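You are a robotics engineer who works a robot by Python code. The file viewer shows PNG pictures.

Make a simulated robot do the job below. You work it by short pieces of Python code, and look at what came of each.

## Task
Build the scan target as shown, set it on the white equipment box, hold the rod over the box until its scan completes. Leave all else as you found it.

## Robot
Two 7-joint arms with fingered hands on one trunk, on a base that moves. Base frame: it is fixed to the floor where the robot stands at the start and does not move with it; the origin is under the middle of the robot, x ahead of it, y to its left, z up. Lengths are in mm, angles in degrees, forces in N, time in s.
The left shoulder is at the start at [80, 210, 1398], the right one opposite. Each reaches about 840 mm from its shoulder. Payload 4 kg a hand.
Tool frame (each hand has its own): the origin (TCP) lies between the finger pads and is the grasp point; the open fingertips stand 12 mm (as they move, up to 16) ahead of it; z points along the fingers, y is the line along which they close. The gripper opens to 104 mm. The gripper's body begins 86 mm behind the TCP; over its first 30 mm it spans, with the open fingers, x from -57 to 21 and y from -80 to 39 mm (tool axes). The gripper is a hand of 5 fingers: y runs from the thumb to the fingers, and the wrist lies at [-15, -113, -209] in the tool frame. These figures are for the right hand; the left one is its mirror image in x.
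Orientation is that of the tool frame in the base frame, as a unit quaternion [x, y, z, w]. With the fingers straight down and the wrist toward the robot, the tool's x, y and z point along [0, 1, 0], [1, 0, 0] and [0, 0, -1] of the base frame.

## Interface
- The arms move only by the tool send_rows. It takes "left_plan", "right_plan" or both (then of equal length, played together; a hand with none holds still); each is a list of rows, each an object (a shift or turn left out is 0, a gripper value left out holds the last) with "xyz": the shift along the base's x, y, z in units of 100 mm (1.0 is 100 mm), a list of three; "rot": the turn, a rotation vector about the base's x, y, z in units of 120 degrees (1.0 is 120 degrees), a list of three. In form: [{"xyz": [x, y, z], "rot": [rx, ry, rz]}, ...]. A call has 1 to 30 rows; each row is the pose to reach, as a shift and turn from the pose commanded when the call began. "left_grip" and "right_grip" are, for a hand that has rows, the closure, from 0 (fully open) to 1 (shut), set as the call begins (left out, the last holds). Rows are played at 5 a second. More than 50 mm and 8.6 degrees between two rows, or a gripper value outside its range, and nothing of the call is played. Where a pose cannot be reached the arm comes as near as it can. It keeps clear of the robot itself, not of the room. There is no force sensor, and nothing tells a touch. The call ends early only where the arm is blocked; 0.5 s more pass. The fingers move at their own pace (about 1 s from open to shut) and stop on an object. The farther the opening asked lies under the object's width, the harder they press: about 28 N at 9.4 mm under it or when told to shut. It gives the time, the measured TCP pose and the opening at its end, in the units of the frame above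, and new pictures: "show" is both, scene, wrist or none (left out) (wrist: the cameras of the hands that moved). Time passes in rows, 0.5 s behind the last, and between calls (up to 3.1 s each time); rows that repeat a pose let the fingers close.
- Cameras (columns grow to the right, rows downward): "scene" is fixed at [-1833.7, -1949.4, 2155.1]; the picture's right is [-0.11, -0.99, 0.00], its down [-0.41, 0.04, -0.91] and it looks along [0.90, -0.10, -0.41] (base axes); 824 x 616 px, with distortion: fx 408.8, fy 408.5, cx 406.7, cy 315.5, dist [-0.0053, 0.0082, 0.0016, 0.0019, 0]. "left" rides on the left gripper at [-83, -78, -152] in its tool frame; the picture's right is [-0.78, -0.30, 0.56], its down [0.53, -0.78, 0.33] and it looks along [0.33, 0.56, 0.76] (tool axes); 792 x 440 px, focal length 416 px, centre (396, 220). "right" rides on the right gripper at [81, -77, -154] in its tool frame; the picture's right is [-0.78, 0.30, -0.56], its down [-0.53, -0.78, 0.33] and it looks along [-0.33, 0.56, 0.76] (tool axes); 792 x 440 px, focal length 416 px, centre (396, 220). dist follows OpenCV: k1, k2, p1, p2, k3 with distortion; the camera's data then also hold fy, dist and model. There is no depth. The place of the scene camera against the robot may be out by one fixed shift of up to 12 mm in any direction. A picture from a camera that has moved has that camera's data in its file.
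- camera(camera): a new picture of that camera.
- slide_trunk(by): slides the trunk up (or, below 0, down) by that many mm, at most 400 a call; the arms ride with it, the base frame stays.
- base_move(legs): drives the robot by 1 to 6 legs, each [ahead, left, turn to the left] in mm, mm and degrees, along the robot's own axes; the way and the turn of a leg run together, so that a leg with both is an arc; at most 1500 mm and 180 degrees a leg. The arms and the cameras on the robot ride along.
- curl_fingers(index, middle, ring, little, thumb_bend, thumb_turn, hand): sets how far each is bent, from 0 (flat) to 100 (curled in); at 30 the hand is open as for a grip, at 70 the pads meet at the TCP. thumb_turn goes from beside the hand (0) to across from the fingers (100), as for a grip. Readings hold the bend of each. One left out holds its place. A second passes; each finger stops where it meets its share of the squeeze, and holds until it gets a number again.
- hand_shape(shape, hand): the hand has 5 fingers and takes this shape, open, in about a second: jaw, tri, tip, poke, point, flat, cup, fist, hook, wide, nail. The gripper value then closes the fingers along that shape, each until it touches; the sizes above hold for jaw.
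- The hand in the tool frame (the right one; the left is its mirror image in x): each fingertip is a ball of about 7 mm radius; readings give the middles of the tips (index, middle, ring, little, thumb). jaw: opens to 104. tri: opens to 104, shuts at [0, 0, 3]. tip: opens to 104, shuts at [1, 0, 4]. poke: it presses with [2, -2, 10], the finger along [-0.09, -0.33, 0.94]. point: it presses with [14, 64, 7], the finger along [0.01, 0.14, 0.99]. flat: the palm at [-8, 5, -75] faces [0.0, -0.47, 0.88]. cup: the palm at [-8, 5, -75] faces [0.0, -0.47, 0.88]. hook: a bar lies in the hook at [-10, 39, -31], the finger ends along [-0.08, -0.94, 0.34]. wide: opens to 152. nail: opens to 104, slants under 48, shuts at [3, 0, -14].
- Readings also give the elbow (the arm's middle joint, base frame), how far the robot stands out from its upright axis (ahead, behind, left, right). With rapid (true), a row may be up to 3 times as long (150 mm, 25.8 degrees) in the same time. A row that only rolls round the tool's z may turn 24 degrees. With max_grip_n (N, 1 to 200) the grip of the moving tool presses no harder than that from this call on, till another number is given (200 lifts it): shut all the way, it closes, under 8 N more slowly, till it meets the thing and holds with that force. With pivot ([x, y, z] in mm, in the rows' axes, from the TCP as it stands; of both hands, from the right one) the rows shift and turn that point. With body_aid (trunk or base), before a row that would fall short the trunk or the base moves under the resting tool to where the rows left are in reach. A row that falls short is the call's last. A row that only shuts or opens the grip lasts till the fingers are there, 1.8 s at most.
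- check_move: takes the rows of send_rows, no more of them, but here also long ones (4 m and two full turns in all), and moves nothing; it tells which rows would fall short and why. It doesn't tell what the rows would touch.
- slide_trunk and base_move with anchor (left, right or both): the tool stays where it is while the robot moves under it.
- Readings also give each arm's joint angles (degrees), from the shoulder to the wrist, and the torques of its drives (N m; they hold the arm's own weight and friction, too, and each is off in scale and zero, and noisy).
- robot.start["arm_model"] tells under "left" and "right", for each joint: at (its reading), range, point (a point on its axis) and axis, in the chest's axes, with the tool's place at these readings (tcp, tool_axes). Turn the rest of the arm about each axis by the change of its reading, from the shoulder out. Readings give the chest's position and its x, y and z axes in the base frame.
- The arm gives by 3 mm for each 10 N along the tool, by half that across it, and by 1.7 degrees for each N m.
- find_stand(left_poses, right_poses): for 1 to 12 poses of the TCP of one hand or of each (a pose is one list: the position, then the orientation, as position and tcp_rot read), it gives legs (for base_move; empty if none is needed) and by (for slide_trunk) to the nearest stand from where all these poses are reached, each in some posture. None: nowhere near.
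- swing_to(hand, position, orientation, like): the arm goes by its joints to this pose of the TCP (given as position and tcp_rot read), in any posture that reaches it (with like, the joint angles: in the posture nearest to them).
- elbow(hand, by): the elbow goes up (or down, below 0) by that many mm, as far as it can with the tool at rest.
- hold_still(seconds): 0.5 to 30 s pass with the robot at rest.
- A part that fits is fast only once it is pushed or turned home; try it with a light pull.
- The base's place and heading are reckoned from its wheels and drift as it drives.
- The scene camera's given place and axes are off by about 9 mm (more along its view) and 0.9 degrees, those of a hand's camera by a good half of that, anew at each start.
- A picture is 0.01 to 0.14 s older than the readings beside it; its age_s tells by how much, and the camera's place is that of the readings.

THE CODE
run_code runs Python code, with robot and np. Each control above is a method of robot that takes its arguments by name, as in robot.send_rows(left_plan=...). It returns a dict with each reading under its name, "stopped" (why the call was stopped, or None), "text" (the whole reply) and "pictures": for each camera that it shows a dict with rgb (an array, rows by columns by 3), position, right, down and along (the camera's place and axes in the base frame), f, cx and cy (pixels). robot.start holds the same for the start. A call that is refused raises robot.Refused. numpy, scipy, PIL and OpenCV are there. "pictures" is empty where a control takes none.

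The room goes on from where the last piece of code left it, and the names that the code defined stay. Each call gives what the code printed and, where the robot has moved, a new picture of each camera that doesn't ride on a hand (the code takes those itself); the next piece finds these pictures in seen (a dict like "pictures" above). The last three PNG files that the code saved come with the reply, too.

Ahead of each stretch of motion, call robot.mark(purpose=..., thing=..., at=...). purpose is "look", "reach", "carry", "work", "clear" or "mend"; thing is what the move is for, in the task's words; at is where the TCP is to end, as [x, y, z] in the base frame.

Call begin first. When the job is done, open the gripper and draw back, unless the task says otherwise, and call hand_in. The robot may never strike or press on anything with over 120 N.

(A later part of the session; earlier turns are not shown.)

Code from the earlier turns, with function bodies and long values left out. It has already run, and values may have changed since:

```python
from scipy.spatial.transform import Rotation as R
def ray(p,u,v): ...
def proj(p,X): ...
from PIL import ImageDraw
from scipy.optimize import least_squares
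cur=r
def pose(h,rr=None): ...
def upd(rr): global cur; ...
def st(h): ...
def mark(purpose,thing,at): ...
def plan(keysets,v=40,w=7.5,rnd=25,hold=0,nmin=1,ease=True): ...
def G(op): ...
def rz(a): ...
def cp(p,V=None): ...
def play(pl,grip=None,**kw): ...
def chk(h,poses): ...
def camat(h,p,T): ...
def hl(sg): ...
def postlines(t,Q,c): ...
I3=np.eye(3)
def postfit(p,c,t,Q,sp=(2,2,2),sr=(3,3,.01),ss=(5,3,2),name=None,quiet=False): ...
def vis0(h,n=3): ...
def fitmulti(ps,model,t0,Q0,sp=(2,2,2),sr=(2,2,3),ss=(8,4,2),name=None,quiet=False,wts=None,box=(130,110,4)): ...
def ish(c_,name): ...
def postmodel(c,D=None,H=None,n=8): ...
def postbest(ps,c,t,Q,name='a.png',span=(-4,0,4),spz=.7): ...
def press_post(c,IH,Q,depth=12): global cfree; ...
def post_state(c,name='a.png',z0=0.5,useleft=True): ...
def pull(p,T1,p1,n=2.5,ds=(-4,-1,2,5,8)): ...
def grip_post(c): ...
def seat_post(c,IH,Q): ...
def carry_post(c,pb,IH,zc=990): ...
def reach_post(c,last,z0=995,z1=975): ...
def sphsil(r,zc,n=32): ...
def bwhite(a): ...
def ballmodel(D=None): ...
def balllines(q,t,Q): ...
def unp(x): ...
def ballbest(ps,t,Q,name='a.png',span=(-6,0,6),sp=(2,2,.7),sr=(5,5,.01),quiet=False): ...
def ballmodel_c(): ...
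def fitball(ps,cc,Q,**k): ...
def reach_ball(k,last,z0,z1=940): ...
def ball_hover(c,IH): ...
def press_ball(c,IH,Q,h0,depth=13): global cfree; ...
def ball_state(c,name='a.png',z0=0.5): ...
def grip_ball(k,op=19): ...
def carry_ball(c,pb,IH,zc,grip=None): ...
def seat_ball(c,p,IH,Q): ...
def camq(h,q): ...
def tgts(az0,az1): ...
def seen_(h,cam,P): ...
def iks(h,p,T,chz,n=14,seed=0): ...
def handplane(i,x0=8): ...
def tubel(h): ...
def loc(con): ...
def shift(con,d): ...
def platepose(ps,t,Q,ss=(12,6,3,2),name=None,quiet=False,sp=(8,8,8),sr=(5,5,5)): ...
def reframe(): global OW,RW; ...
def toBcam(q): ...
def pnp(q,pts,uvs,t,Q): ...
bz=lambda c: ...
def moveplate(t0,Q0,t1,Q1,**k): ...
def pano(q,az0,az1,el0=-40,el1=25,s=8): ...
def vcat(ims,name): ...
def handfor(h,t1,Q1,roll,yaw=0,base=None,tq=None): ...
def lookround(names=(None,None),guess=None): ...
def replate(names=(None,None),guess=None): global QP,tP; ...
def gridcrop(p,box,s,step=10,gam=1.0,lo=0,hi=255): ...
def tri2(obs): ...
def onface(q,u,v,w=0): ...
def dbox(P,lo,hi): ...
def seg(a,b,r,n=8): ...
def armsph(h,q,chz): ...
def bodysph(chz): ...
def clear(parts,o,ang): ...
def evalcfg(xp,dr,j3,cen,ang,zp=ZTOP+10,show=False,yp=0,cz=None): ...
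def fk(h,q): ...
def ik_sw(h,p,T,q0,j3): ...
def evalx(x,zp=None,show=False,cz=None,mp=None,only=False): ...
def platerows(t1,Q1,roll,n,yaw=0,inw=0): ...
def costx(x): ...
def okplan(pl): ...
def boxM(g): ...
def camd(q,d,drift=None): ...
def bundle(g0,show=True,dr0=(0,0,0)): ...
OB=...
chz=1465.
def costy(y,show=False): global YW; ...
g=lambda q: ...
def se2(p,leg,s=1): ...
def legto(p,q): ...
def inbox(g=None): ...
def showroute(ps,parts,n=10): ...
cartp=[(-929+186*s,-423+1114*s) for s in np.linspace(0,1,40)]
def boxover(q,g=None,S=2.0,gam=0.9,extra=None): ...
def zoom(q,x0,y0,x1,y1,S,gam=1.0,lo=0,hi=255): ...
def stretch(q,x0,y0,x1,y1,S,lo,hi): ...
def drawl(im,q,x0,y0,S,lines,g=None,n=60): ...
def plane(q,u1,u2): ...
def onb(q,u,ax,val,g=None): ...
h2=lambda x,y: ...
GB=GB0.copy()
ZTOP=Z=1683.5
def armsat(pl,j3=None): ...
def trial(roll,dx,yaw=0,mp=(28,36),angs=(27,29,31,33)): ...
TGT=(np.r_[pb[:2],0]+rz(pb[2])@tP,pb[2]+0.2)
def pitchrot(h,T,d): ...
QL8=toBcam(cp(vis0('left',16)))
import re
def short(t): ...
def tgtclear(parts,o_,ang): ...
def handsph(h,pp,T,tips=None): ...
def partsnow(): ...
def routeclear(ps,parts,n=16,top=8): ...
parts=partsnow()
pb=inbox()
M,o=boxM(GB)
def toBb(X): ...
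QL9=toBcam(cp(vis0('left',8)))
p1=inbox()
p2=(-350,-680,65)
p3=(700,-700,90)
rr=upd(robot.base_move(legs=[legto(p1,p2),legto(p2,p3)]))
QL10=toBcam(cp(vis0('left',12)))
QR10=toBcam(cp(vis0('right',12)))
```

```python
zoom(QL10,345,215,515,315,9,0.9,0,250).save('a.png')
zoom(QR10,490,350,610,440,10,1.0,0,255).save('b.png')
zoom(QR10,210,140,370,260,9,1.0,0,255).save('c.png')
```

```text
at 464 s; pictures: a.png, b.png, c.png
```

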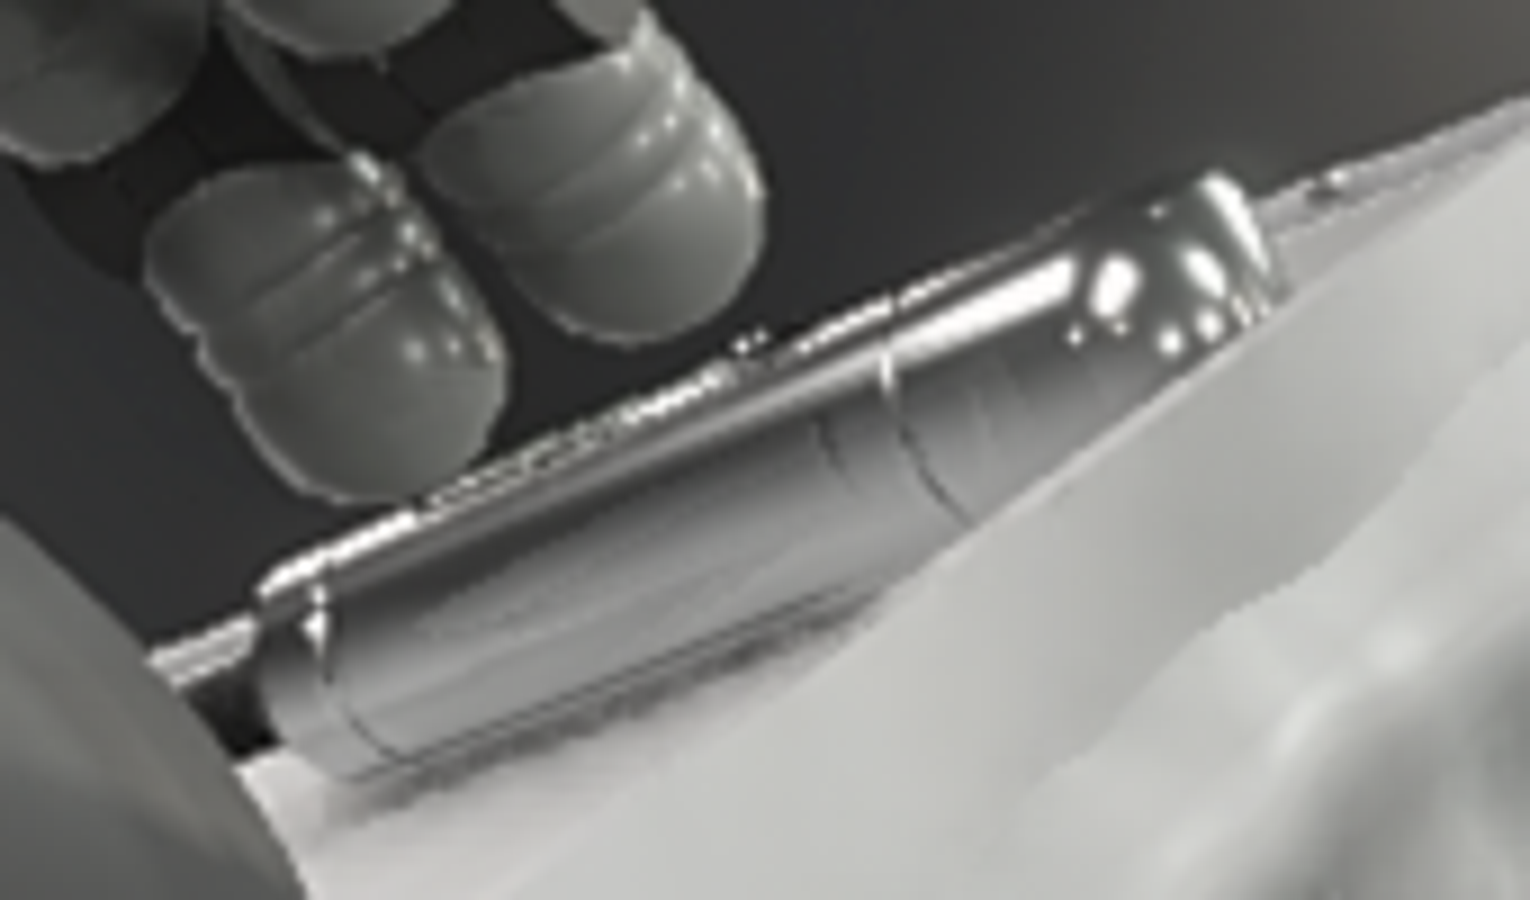

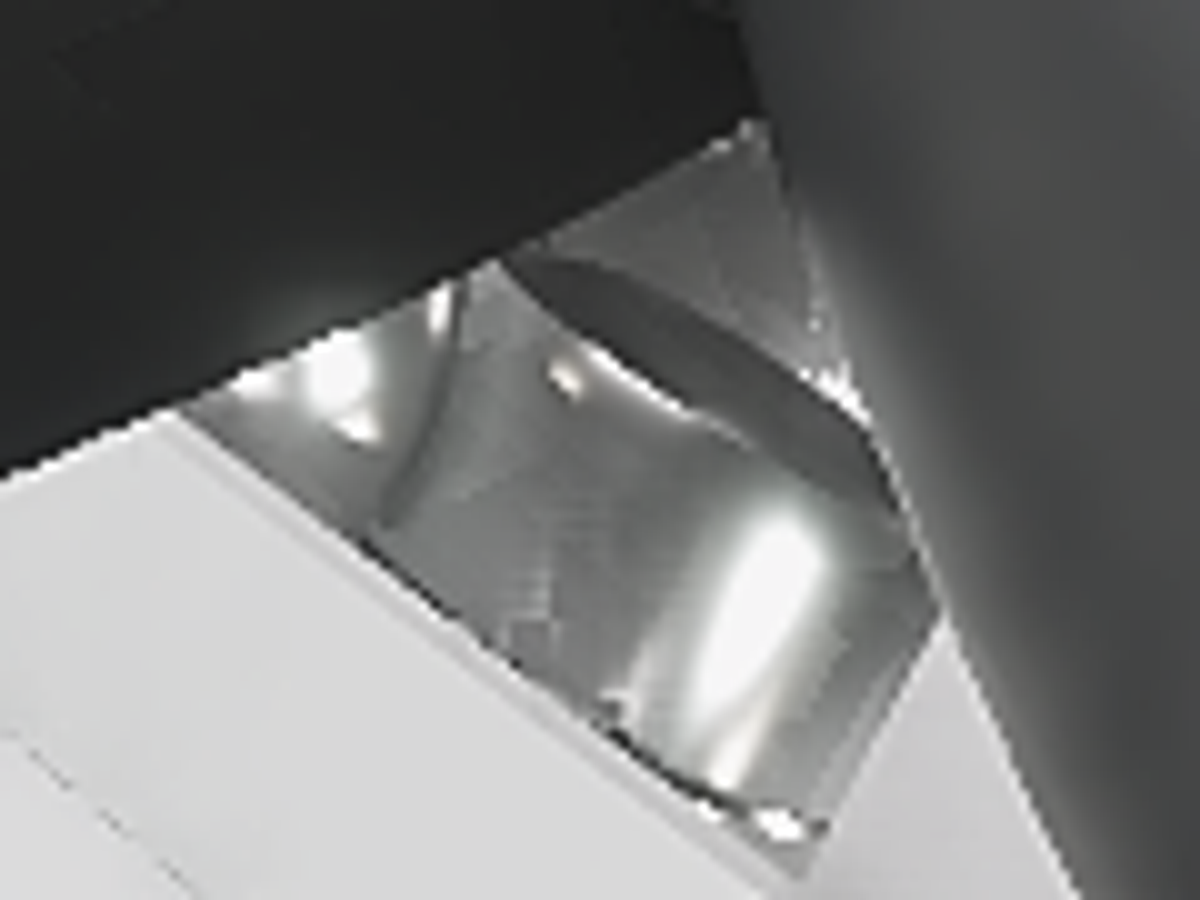

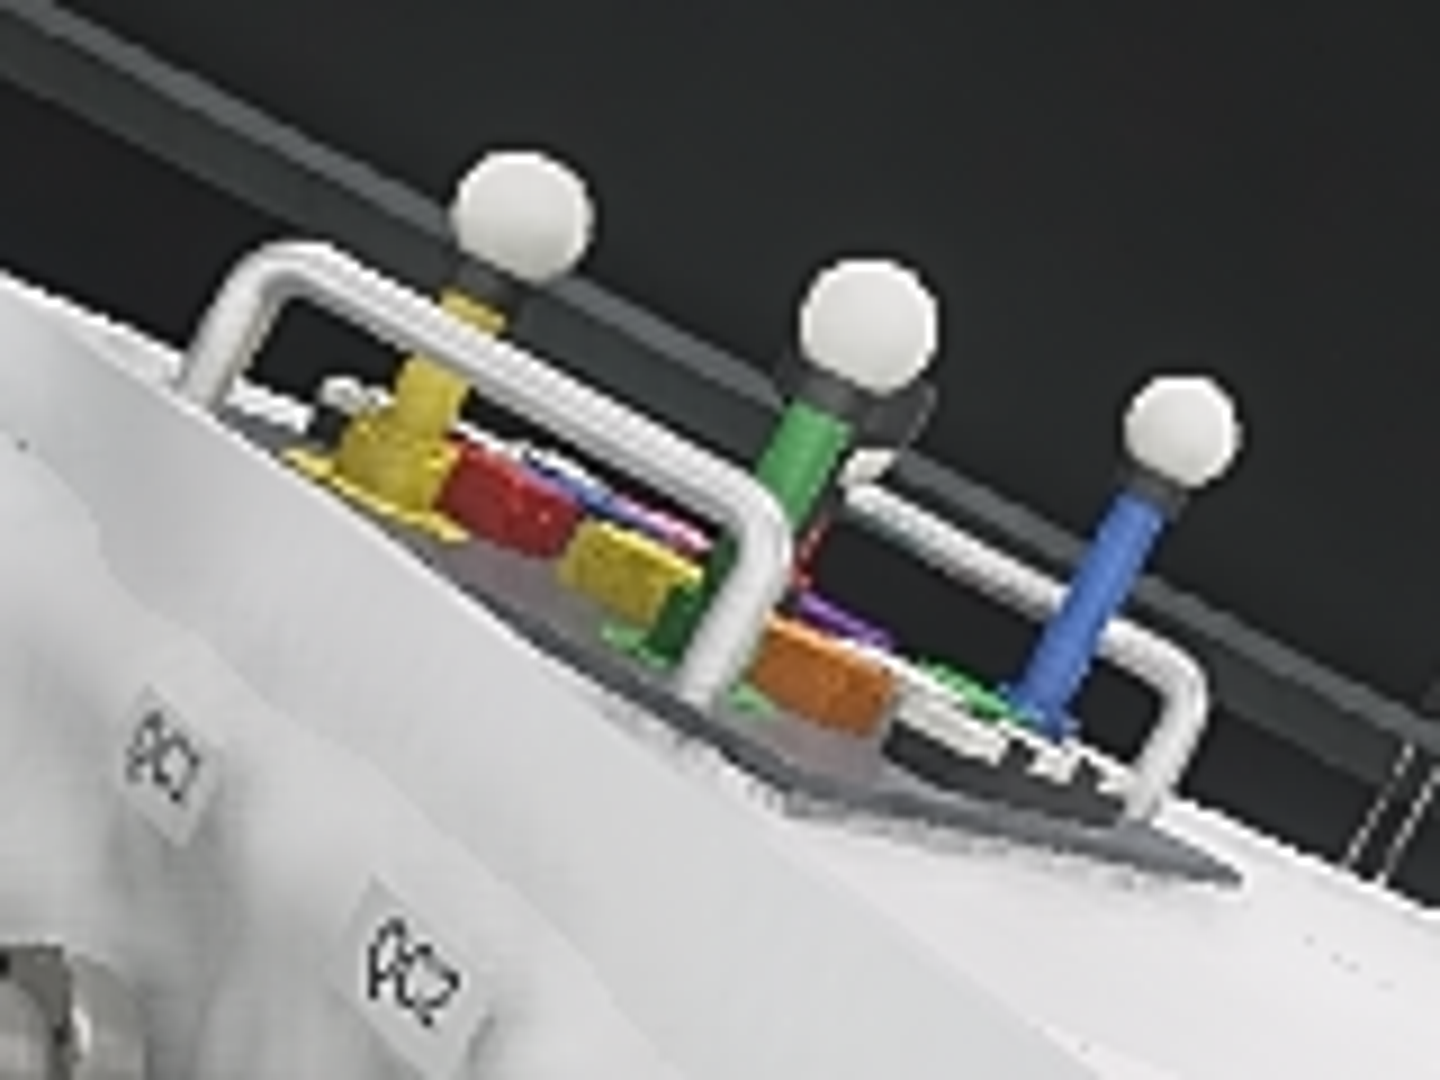

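```python
M,o=boxM(GB)
def trib(obs):
    A=np.zeros((3,3));b=np.zeros(3);rs=[]
    for q,u in obs:
        oo,d=ray(q,*u);d=d/np.linalg.norm(d);P=np.eye(3)-np.outer(d,d);A+=P;b+=P@oo;rs.append((oo,P))
    X=np.linalg.solve(A,b);return ((X-o)@M).round(1),[round(float(np.linalg.norm(P@(X-oo))),1) for oo,P in rs]
print('near',trib([(QL10,(479,244)),(QR10,(560,402))]))
print('near L8/L10',trib([(QL10,(482,242)),(QL8,(442,242))]))
print('far L8/L10',trib([(QL10,(377,291)),(QL8,(381,277))]))
for u in [(482,242),(445,263),(377,291),(364,295)]: print([onb(QL10,u,2,z).round().tolist() for z in (1705,1712)])
print('FV1 tip',onb(QL10,h2(1222,632),2,1597).round(),'FV2',onb(QL10,h2(1116,714),2,1597).round(),trib([(QL10,h2(1116,714)),(QR10,h2(562,832))]))
print((QL10['position']-o)@M,(QR10['position']-o)@M)
```

```text
near (array([ 925.9,   62. , 1716.2]), [1.8, 1.8])
near L8/L10 (array([ 900. ,   38.7, 1715.7]), [3.1, 3.1])
far L8/L10 (array([ 848.6,  232. , 1712.4]), [2.2, 2.2])
[[1010.0, 109.0, 1705.0], [954.0, 74.0, 1712.0]]
[[934.0, 144.0, 1705.0], [885.0, 105.0, 1712.0]]
[[914.0, 306.0, 1705.0], [867.0, 252.0, 1712.0]]
[[927.0, 361.0, 1705.0], [878.0, 302.0, 1712.0]]
FV1 tip [ 842. -104. 1597.] FV2 [ 765.  -67. 1597.] (array([ 771.9,  -62.6, 1593.5]), [0.1, 0.1])
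[ 383.8 -292.3 1783.2] [1028.  -313.7 1784.3]
at 464 s; pictures: none, as the robot has not moved
```

```python
pb=inbox()
def b2W(X,p=None):
    p=inbox() if p is None else p;return (np.array(X,float)-np.r_[p[:2],0])@rz(p[2])
def W2b(X,p=None):
    p=inbox() if p is None else p;return np.array(X,float)@rz(p[2]).T+np.r_[p[:2],0]
def along(h,az,th,ph):
    d=rz(az)@[1.,0,0];m=1 if h=='right' else -1;y=m*(rz(az)@[0,-1.,0]);z=d*np.cos(np.radians(th))-np.array([0,0,np.sin(np.radians(th))])
    T=np.stack([np.cross(y,z),y,z],1);return R.from_rotvec(-m*np.radians(ph)*d).as_matrix()@T
def wrist(h,p,T): return p+T@[-15 if h=='right' else 15,-113,-209]
print(b2W([905,45,1714]),b2W([850,235,1712]))
for az,th,ph in [(17,25,10),(17,25,25),(17,35,15),(25,25,20),(17,20,30)]:
    T=along('right',az,th,ph);w=np.array([400,-170,1850.]);pp=w-(wrist('right',np.zeros(3),T))
    q,e,m=ik_sw('right',pp-[0,0,chz],T,[5,110,5,55,60,-90,60],5)
    cam=camat('right',pp,T) if 'camat' in globals() else None
    print(az,th,ph,pp.round(),q.round(),round(e,1),round(m),short(chk('right',[(pp,T)])),cam['position'].round(),[np.ravel(proj(cam,b2W(X))).round().tolist() for X in ([905,45,1714],[850,235,1712],[830,310,1712])])
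```

```text
[ 757.3 -188.2 1714. ] [ 945.9 -128.5 1712. ]
17 25 10 [ 624. -232. 1796.] [-11. 111.   5.  58. -38. -92.  69.] 0.0 6 ok [ 495. -167. 1912.] [[276.0, 365.0], [140.0, 345.0], [105.0, 338.0]]
17 25 25 [ 626. -241. 1830.] [-11. 110.   5.  59. -40. -82.  59.] 0.0 7 ok [ 490. -151. 1916.] [[266.0, 437.0], [128.0, 398.0], [93.0, 386.0]]
17 35 15 [ 612. -248. 1775.] [-11. 111.   5.  58. -42. -96.  60.] 0.0 6 ok [ 503. -163. 1897.] [[190.0, 348.0], [30.0, 314.0], [-12.0, 303.0]]
25 25 20 [ 633. -207. 1818.] [-11. 110.   5.  59. -31. -85.  61.] 0.0 7 ok [ 489. -143. 1915.] [[329.0, 365.0], [205.0, 327.0], [175.0, 316.0]]
17 20 30 [ 630. -232. 1857.] [-11. 110.   5.  59. -38. -75.  58.] 0.0 7 ok [ 482. -143. 1923.] [[303.0, 480.0], [170.0, 435.0], [138.0, 421.0]]
at 464 s; pictures: scene
```

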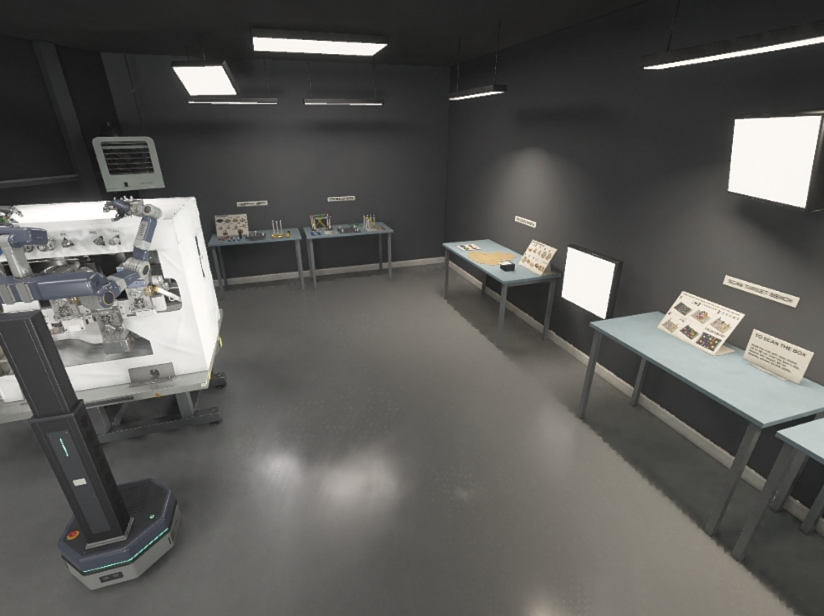

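```python
T=along('right',17,25,10);pp=np.array([628.,-240,1798])
pl=plan({'right':[(pp,T)]});okplan(pl);print(len(pl['right']))
mark('reach','rod',pp)
rr=play(pl,grip={'right':G(70)});st('right')
QR11=toBcam(cp(vis0('right',16)))
zoom(QR11,0,0,792,440,2).save('a.png');zoom(QR11,60,280,340,420,5.6).save('b.png')
```

```text
16
right tcp [ 629.8 -240.5 1800.6] rot [ 49.1 -48.3 -59. ] open 71.5 q [4.2, 112.0, -12.8, 59.3, -12.8, -97.9, 80.1] t 468.0
at 468 s; pictures: scene, a.png, b.png
```

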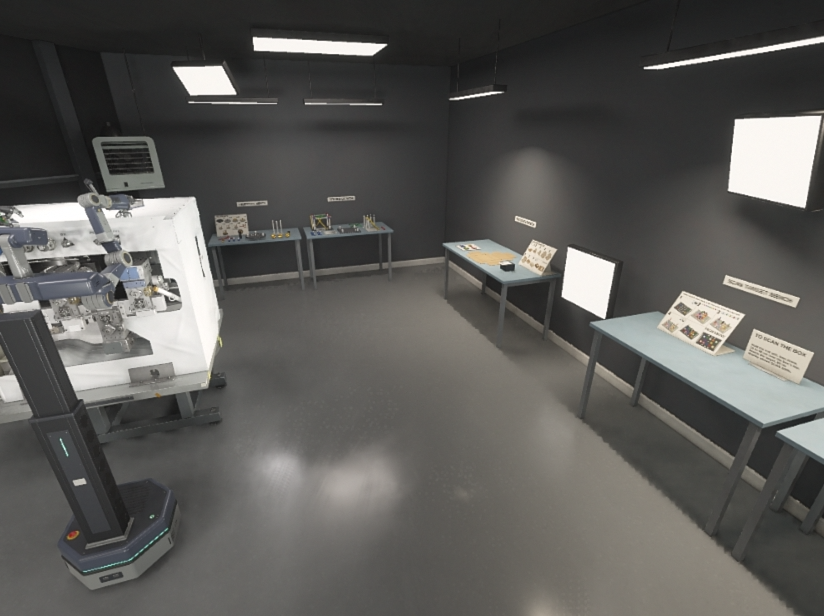

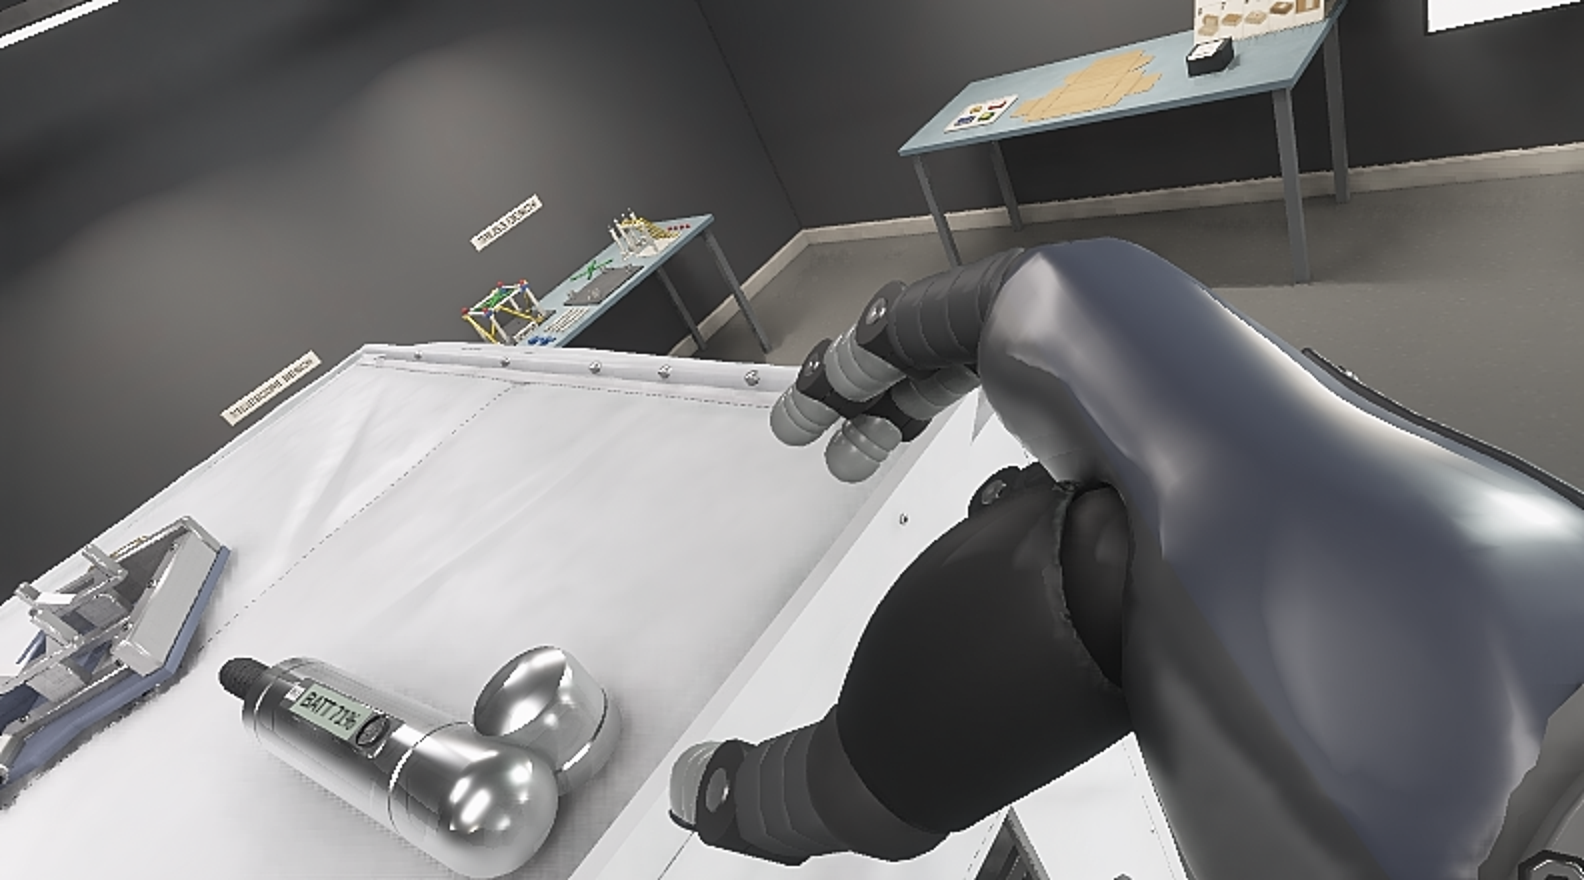

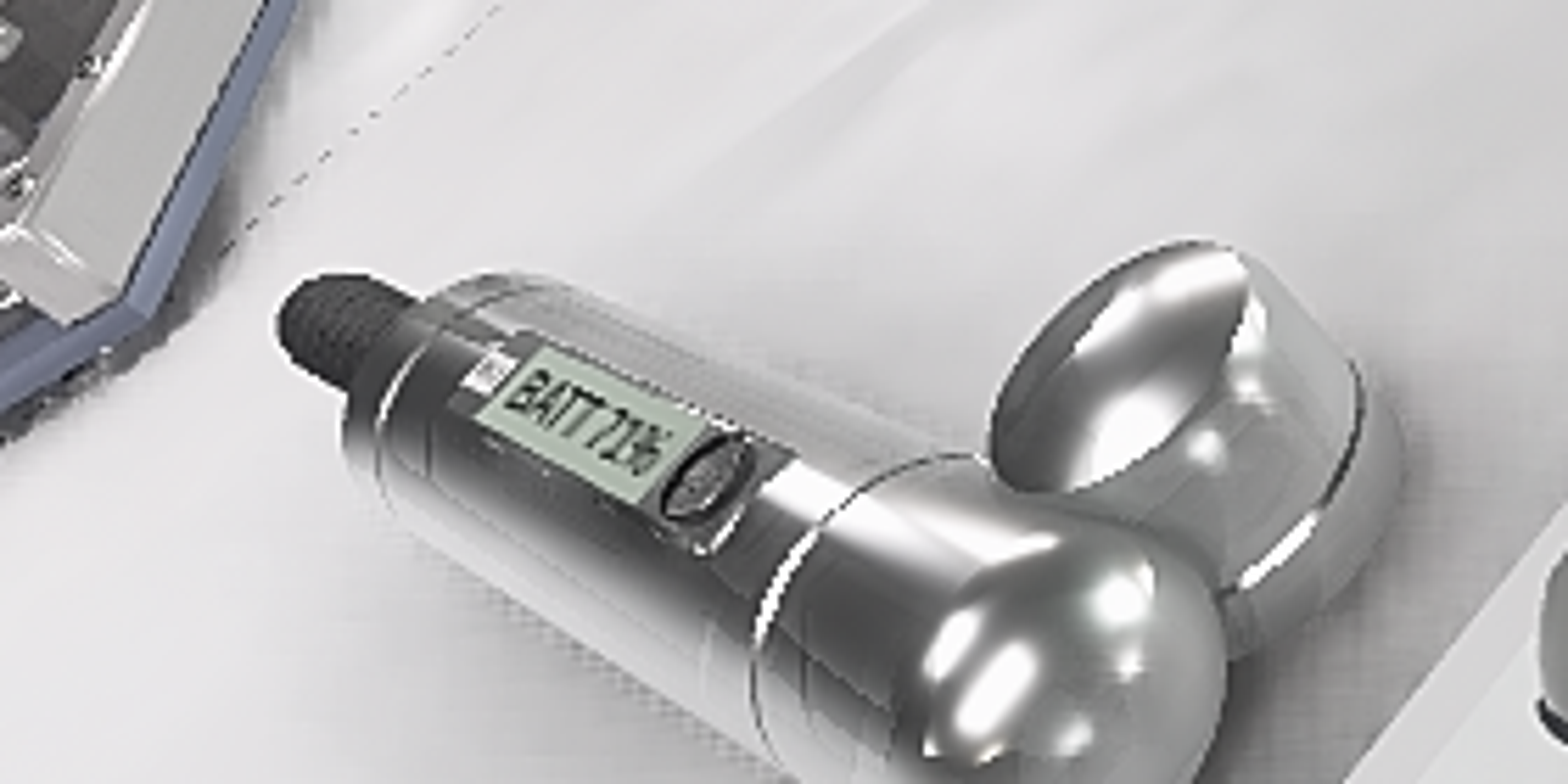

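```python
def gz(q,x0,y0,x1,y1,S,gam=1.,lo=0,hi=255,step=10):
    im=zoom(q,x0,y0,x1,y1,S,gam,lo,hi);d=ImageDraw.Draw(im)
    for x in range((x0//step+1)*step,x1,step):
        d.text(((x-x0+.5)*S-8,0),str(x),fill=(255,0,0))
        for y in range((y0//step+1)*step,y1,step): u,v=(x-x0+.5)*S,(y-y0+.5)*S;d.ellipse([u-1.2,v-1.2,u+1.2,v+1.2],fill=(255,0,0))
    for y in range((y0//step+1)*step,y1,step): d.text((0,(y-y0+.5)*S-5),str(y),fill=(255,0,0))
    return im
gz(QR11,100,310,325,440,7,1.6).save('a.png')
QL11=toBcam(cp(vis0('left',16)))
gz(QL11,355,220,515,315,10,1.0).save('b.png')
zoom(QL11,300,0,792,440,2.6,0.8).save('c.png')
```

```text
at 468 s; pictures: a.png, b.png, c.png
```

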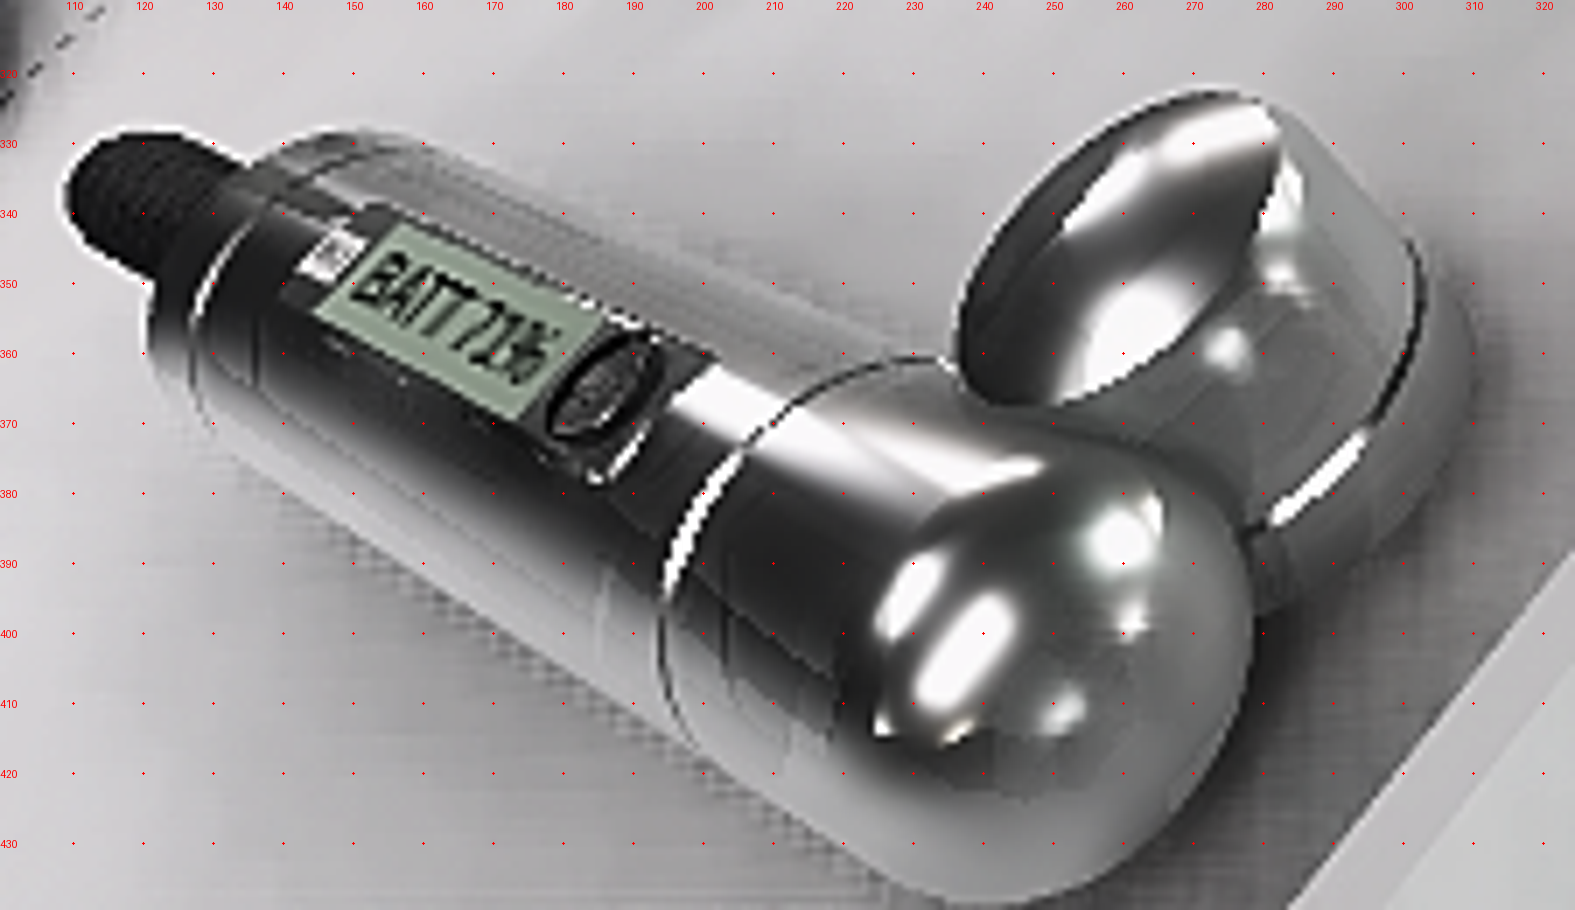

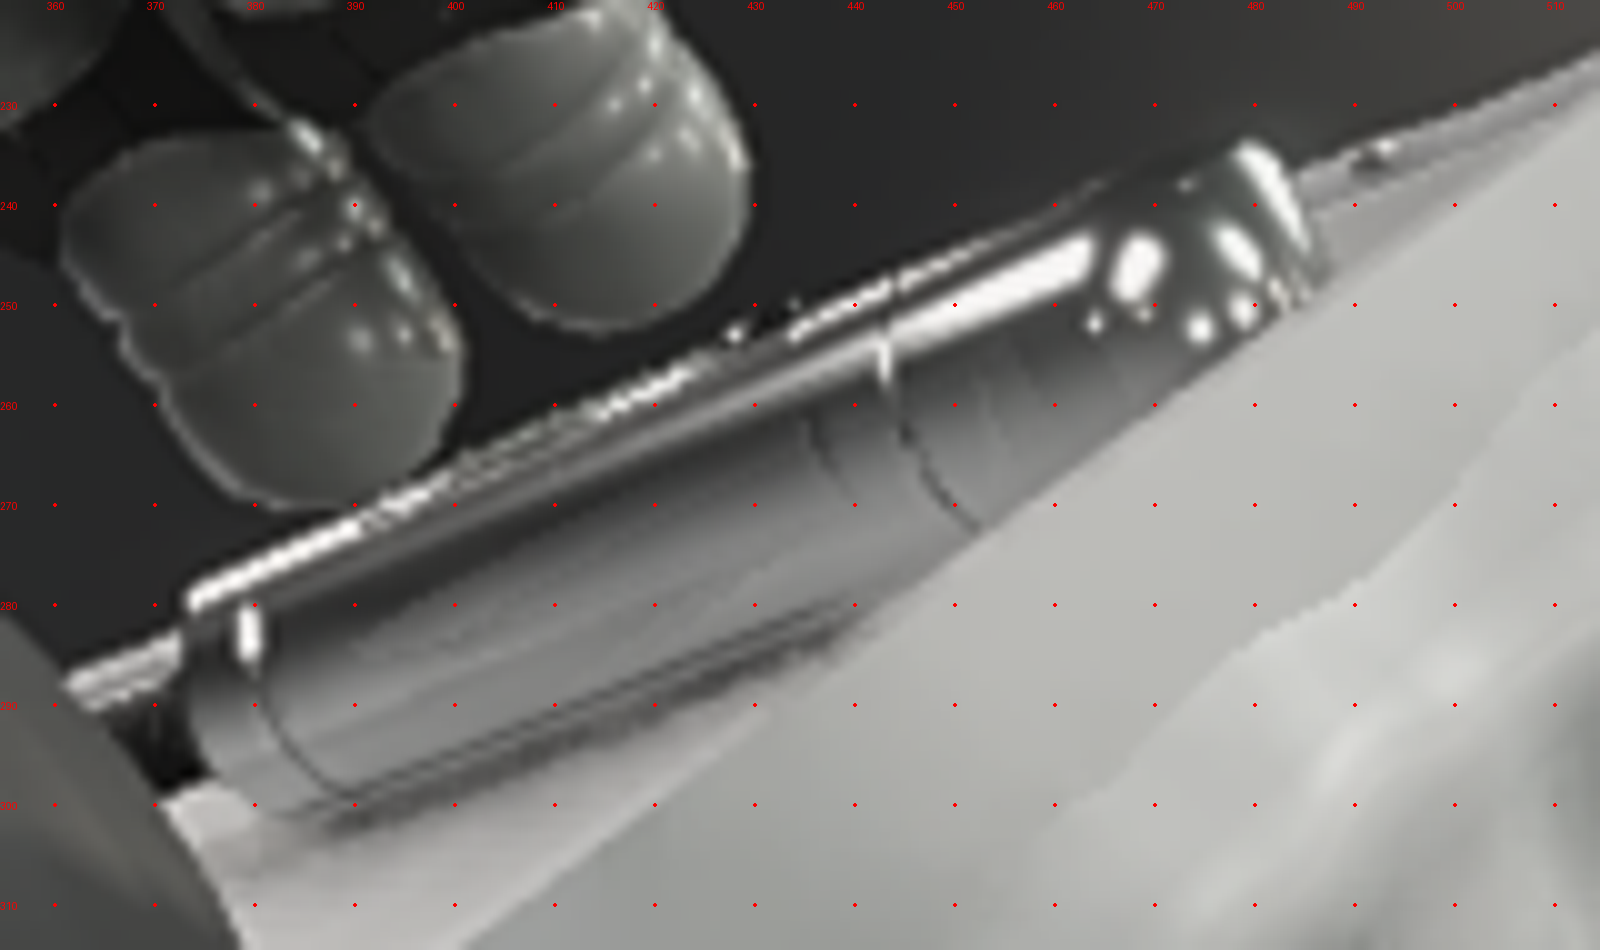

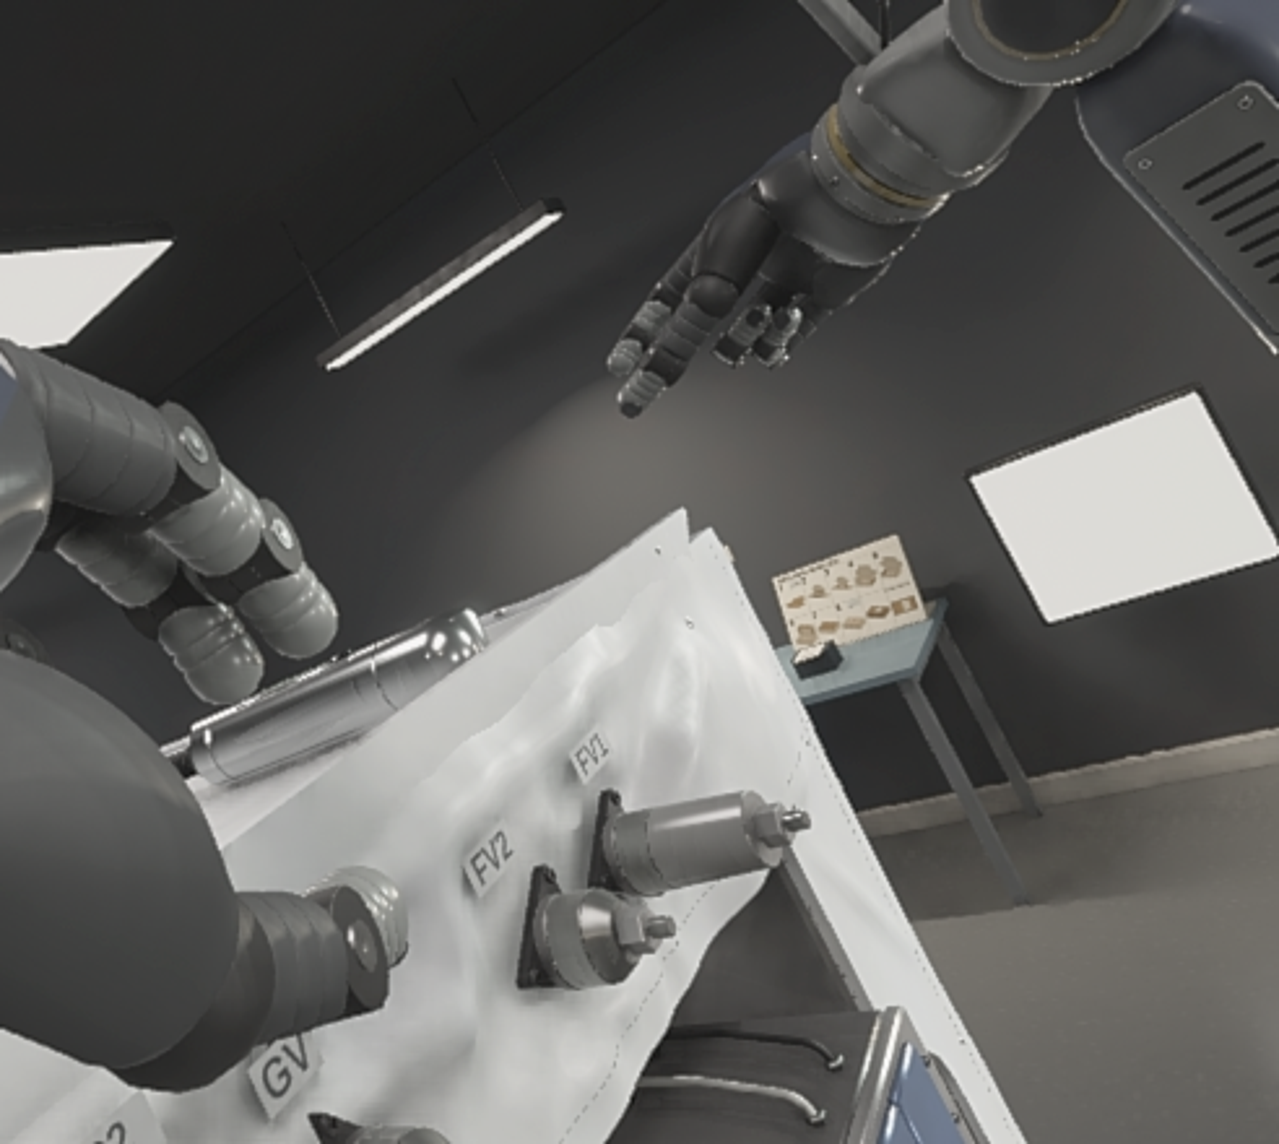

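```python
RO=dict(
 cyl=[(QR11,u) for u in [(160.9,330.2),(199.5,346.4),(228,357.8),(133.8,375.5),(170.9,400.6),(223.8,434.9)]]+[(QL11,u) for u in [(374.5,277.8),(444.5,246.5),(459.5,240),(389.5,299.2),(437.5,280)]],
 sph=[(QR11,u) for u in [(278.6,395.2),(275.2,412.4),(263.8,428),(242.4,438.5),(273.8,380.2)]],
 r1=[(QR11,u) for u in [(229.5,360.5),(213.8,366.9),(205.2,374.5),(194.9,392.4),(193.9,402.4),(198,415.2)]]+[(QL11,u) for u in [(443.1,255.5),(445.5,264),(452,272.2)]],
 r2=[(QR11,u) for u in [(153.8,330.9),(139.5,336.9),(128,353.8),(127,363.8)]]+[(QL11,u) for u in [(379.5,282.5),(381.7,291.5),(389,299.2)]],
 dt=[(QR11,u) for u in [(273.8,322.4),(256.6,328),(242.4,342.4),(236.2,357.4),(243.8,367),(258,364.9),(270.9,355.2),(280.2,339.5),(281.6,326.6)]]+[(QL11,(479.5,233.8))],
 dg=[(QR11,u) for u in [(301.2,344.5),(302.4,353.8),(296.6,368),(282.4,383.8)]],
 db=[(QR11,u) for u in [(310.6,362.4),(305.2,378),(283.8,395.9)]],
 ds=[(QR11,(290,332.3)),(QL11,(487,245)),(QR10,(572.5,434.5)),(QR10,(583,412.5))])
M,o=boxM(GB)
def rayb(q,u):
    oo,d=ray(q,*u);d=d/np.linalg.norm(d);return (oo-o)@M,d@M
def rodframe(x):
    return np.array(x[:3]),rz(x[3])@R.from_euler('yx',[-x[4],x[5]],degrees=True).as_matrix()
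ang_=np.radians(np.arange(0,360,1.5))
def circ_res(oo,d,c,u,v,r):
    P=c+r*(np.outer(np.cos(ang_),u)+np.outer(np.sin(ang_),v))-oo;t=P@d;e=P-np.outer(t,d);dist=np.linalg.norm(e,axis=1)/t;k=dist.argmin()
    tg=-np.sin(ang_[k])*u+np.cos(ang_[k])*v;n=np.cross(tg,d);n/=np.linalg.norm(n);return (e[k]@n)/t[k]*416
def rres(x,raw=False):
    C,F=rodframe(x);r,s1,s2,sd,yd,rd,zt,zg,zb=x[6:15];out={}
    for k,obs in RO.items():
        out[k]=[]
        for q,u in obs:
            oo,d=rayb(q,u);oo=(oo-C)@F;d=d@F;L=np.linalg.norm(oo-[60,0,0]);ex,ey,ez=I3
            if k=='cyl': n=np.cross(d,ex);v=(abs(oo@n)/np.linalg.norm(n)-r)/L*416
            elif k=='sph': v=(np.linalg.norm(np.cross(oo,d))-r)/L*416
            elif k in('r1','r2'): v=circ_res(oo,d,ex*(s1 if k=='r1' else s2),ey,ez,r)
            elif k=='ds': n=np.cross(d,ez);v=(abs((oo-[sd,yd,0])@n)/np.linalg.norm(n)-rd)/L*416*.5
            else: v=circ_res(oo,d,np.array([sd,yd,dict(dt=zt,dg=zg,db=zb)[k]]),ex,ey,rd)
            out[k].append(v)
    return out if raw else np.r_[np.concatenate(list(out.values())),x[4]/1.,x[5]/3.]
so=least_squares(rres,[900,62,1712,106,0,0,20,45,165,0,-38,22,18,-8,-20],loss='soft_l1');XR=so.x
print(dict(zip('a b z az slope roll r s1 s2 sd yd rd zt zg zb'.split(),XR.round(1))))
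print({k:np.round(v,1).tolist() for k,v in rres(XR,True).items()})
C,F=rodframe(XR)
def onrod(q,u,ax,val):
    oo,d=rayb(q,u);oo=(oo-C)@F;d=d@F;return (oo+d*(val-oo[ax])/d[ax]).round(1)
print('button',onrod(QR11,(186,365),2,XR[6]+3),onrod(QL11,(431,251),1,0),'display',onrod(QR11,(156,342),2,XR[6]+1),onrod(QR11,(174,369),2,XR[6]+1),'bodyend',onrod(QL11,(373.5,279.5),1,0),'tip',onrod(QR11,(112,335),2,8))
for u in [(283,440),(324,388),(420,281)]: print('lip inner',onb(QR11,u,2,1709).round())
for u in [(296,440),(324,405)]: print('lip outer',onb(QR11,u,2,1709).round())
```

```text
{'a': np.float64(884.5), 'b': np.float64(57.2), 'z': np.float64(1711.0), 'az': np.float64(97.8), 'slope': np.float64(-0.0), 'roll': np.float64(-1.6), 'r': np.float64(22.3), 's1': np.float64(30.0), 's2': np.float64(161.4), 'sd': np.float64(10.9), 'yd': np.float64(-37.4), 'rd': np.float64(20.3), 'zt': np.float64(13.6), 'zg': np.float64(-13.7), 'zb': np.float64(-26.1)}
{'cyl': [-0.1, -0.3, 0.1, -0.1, 0.7, 0.7, -0.2, -0.0, -0.1, -1.0, -1.3], 'sph': [0.5, -0.3, -0.6, 0.2, 1.0], 'r1': [-0.3, 0.3, 0.3, -0.1, 0.0, 0.1, -0.0, -0.3, -0.2], 'r2': [-0.1, -0.2, 0.4, 0.3, 0.2, -0.1, -0.6], 'dt': [-0.8, -0.1, -0.0, 0.2, -0.8, 0.2, 0.3, -0.7, -0.3, 0.2], 'dg': [1.0, -0.0, -0.5, 0.5], 'db': [-0.3, -0.1, 0.4], 'ds': [0.5, 0.7, 0.4, 0.4]}
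button [54.6 -0.5 25.3] [55.9  0.  24.5] display [125.2  -6.5  23.3] [68.3  5.4 23.3] bodyend [184.3   0.   20.2] tip [250.1   2.5   8. ]
lip inner [ 883.    6. 1709.]
lip inner [ 921.    5. 1709.]
lip inner [1023.   -6. 1709.]
lip outer [ 888.   -3. 1709.]
lip outer [ 913.   -4. 1709.]
at 468 s; pictures: none, as the robot has not moved
```

```python
print('GV',trib([(QR10,h2(442,650)),(QL10,h2(1000,960))]) , onb(QR10,h2(442,650),2,1595).round())
OB.pop('k4');OB['FV1']=([818,-108,1568],[868,0,1624]);OB['FV2']=([742,-68,1565],[802,0,1628]);OB['GV']=([575,-70,1565],[645,0,1628])
OB['lip']=([33,-7,ZTOP],[1110,12,1713.]);OB['box']=([0,-6,660],[1142,898,1691.]);OB['prong']=([560,350,1690],[880,700,1785])
ROD0=XR.copy();RR_=22.2
def graspin(th,ph,s,up,side=0):
    T=along('right',0,th,ph);hdir=R.from_euler('x',-ph,degrees=True).apply([0,0,1.]);return np.array([s,0,0])+up*hdir+side*T[:,1],T
def toolat(C,F,g): return C+F@g[0],F@g[1]
GR=graspin(48,25,72,5)
def rodsph(C,F): return [(*(C+F@[s,0,0]),22.5) for s in np.linspace(0,170,10)]+[(*(C+F@[s,0,0]),12) for s in (200,220,240)]+[(*(C+F@[11,-37,z]),20) for z in (-5,)]
def rarm(pb_,pp,T,j3,q0=(0,108,0,55,-20,-95,60)):
    pw=b2W(pp,pb_);Tw=rz(pb_[2]).T@T;q,e,m=ik_sw('right',pw-[0,0,chz],Tw,q0,j3);parts={'r'+k:v for k,v in armsph('right',q,chz).items()};parts.update(bodysph(chz))
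    c=clear(parts,pb_[:2],pb_[2]);c.update(tgtclear(parts,pb_[:2],pb_[2]));return q,e,m,c
C0,F0=np.array(XR[:3]),rz(XR[3])
pg,Tg=toolat(C0,F0,GR);print(pg,wrist('right',pg,Tg))
for stand in [(520,-530,90),(520,-560,90),(520,-590,90),(560,-560,90)]:
    for j3 in (-12,0):
        for up in (0,55):
            q,e,m,c=rarm(stand,pg+[0,0,up],Tg,j3);print(stand,j3,up,q.round().astype(int).tolist(),round(e,1),[(k,round(v)) for k,v in sorted(c.items(),key=lambda a:a[1])[:5]])
```

```text
GV (array([ 611.9,  -60.9, 1587.3]), [5.7, 5.7]) [ 619.  -62. 1595.]
[ 872.7  128.3 1715.6] [ 730.7  -43.5 1799.5]
(520, -530, 90) -12 0 [7, 105, -12, 49, -32, -92, 63] 0.0 [('rfore/FV2', 5), ('rhand/box', 9), ('rhand/lip', 11), ('relbow/FV1', 22), ('rfore/FV1', 25)]
(520, -530, 90) -12 55 [5, 118, -12, 32, -32, -88, 65] 0.0 [('relbow/FV1', 34), ('rfore/FV2', 42), ('rfore/FV1', 44), ('rupper/FV1', 53), ('relbow/FV2', 56)]
(520, -530, 90) 0 0 [0, 104, 0, 49, -46, -88, 58] 0.0 [('rfore/FV2', 5), ('rhand/box', 9), ('rhand/lip', 11), ('rwrist/lip', 27), ('rfore/lip', 30)]
(520, -530, 90) 0 55 [0, 117, 0, 32, -46, -86, 61] 0.0 [('rfore/FV2', 40), ('relbow/FV1', 42), ('rfore/lip', 58), ('relbow/FV2', 58), ('rfore/FV1', 61)]
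(520, -560, 90) -12 0 [5, 108, -12, 39, -33, -86, 67] 0.0 [('rhand/box', 9), ('rhand/lip', 11), ('rfore/FV2', 26), ('rwrist/lip', 27), ('rfore/lip', 36)]
(520, -560, 90) -12 55 [3, 123, -12, 17, -34, -80, 70] 0.0 [('rhand/box', 64), ('rhand/lip', 64), ('rfore/lip', 74), ('rfore/FV1', 75), ('relbow/FV1', 76)]
(520, -560, 90) 0 0 [0, 108, 0, 39, -46, -83, 64] 0.0 [('rhand/box', 9), ('rhand/lip', 11), ('rfore/FV2', 25), ('rwrist/lip', 27), ('rfore/lip', 36)]
(520, -560, 90) 0 55 [0, 123, 0, 17, -47, -79, 68] 0.0 [('rhand/box', 64), ('rhand/lip', 64), ('rfore/lip', 73), ('rfore/FV2', 76), ('relbow/FV1', 77)]
(520, -590, 90) -12 0 [3, 113, -12, 25, -34, -80, 72] 0.0 [('rhand/box', 9), ('rhand/lip', 11), ('rwrist/lip', 27), ('rfore/lip', 43), ('rwrist/box', 49)]
(520, -590, 90) -12 55 [-1, 133, -12, 1, -38, -69, 78] 18.3 [('rhand/lip', 99), ('rhand/box', 114), ('rwrist/lip', 115), ('rfore/lip', 125), ('rfore/FV1', 135)]
(520, -590, 90) 0 0 [0, 113, 0, 25, -47, -78, 70] 0.0 [('rhand/box', 9), ('rhand/lip', 11), ('rwrist/lip', 27), ('rfore/lip', 42), ('rwrist/box', 49)]
(520, -590, 90) 0 55 [0, 127, 0, 7, -47, -74, 73] 145.6 [('rhand/lip', 60), ('rhand/box', 60), ('rwrist/lip', 79), ('rfore/lip', 93), ('rwrist/box', 101)]
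(560, -560, 90) -12 0 [0, 108, -12, 38, -37, -89, 69] 0.0 [('rhand/box', 9), ('rhand/lip', 11), ('rfore/FV2', 26), ('rwrist/lip', 27), ('rfore/FV1', 31)]
(560, -560, 90) -12 55 [-3, 123, -12, 16, -38, -82, 73] 0.0 [('rhand/box', 64), ('rhand/lip', 64), ('relbow/FV1', 69), ('rfore/FV1', 69), ('rfore/lip', 74)]
(560, -560, 90) 0 0 [-5, 108, 0, 38, -51, -85, 66] 0.0 [('rhand/box', 9), ('rhand/lip', 11), ('rfore/FV2', 25), ('rwrist/lip', 27), ('rfore/lip', 36)]
(560, -560, 90) 0 55 [-5, 123, 0, 16, -51, -81, 71] 0.0 [('rhand/box', 64), ('rhand/lip', 64), ('relbow/FV1', 70), ('rfore/lip', 74), ('rfore/FV1', 75)]
at 468 s; pictures: none, as the robot has not moved
```

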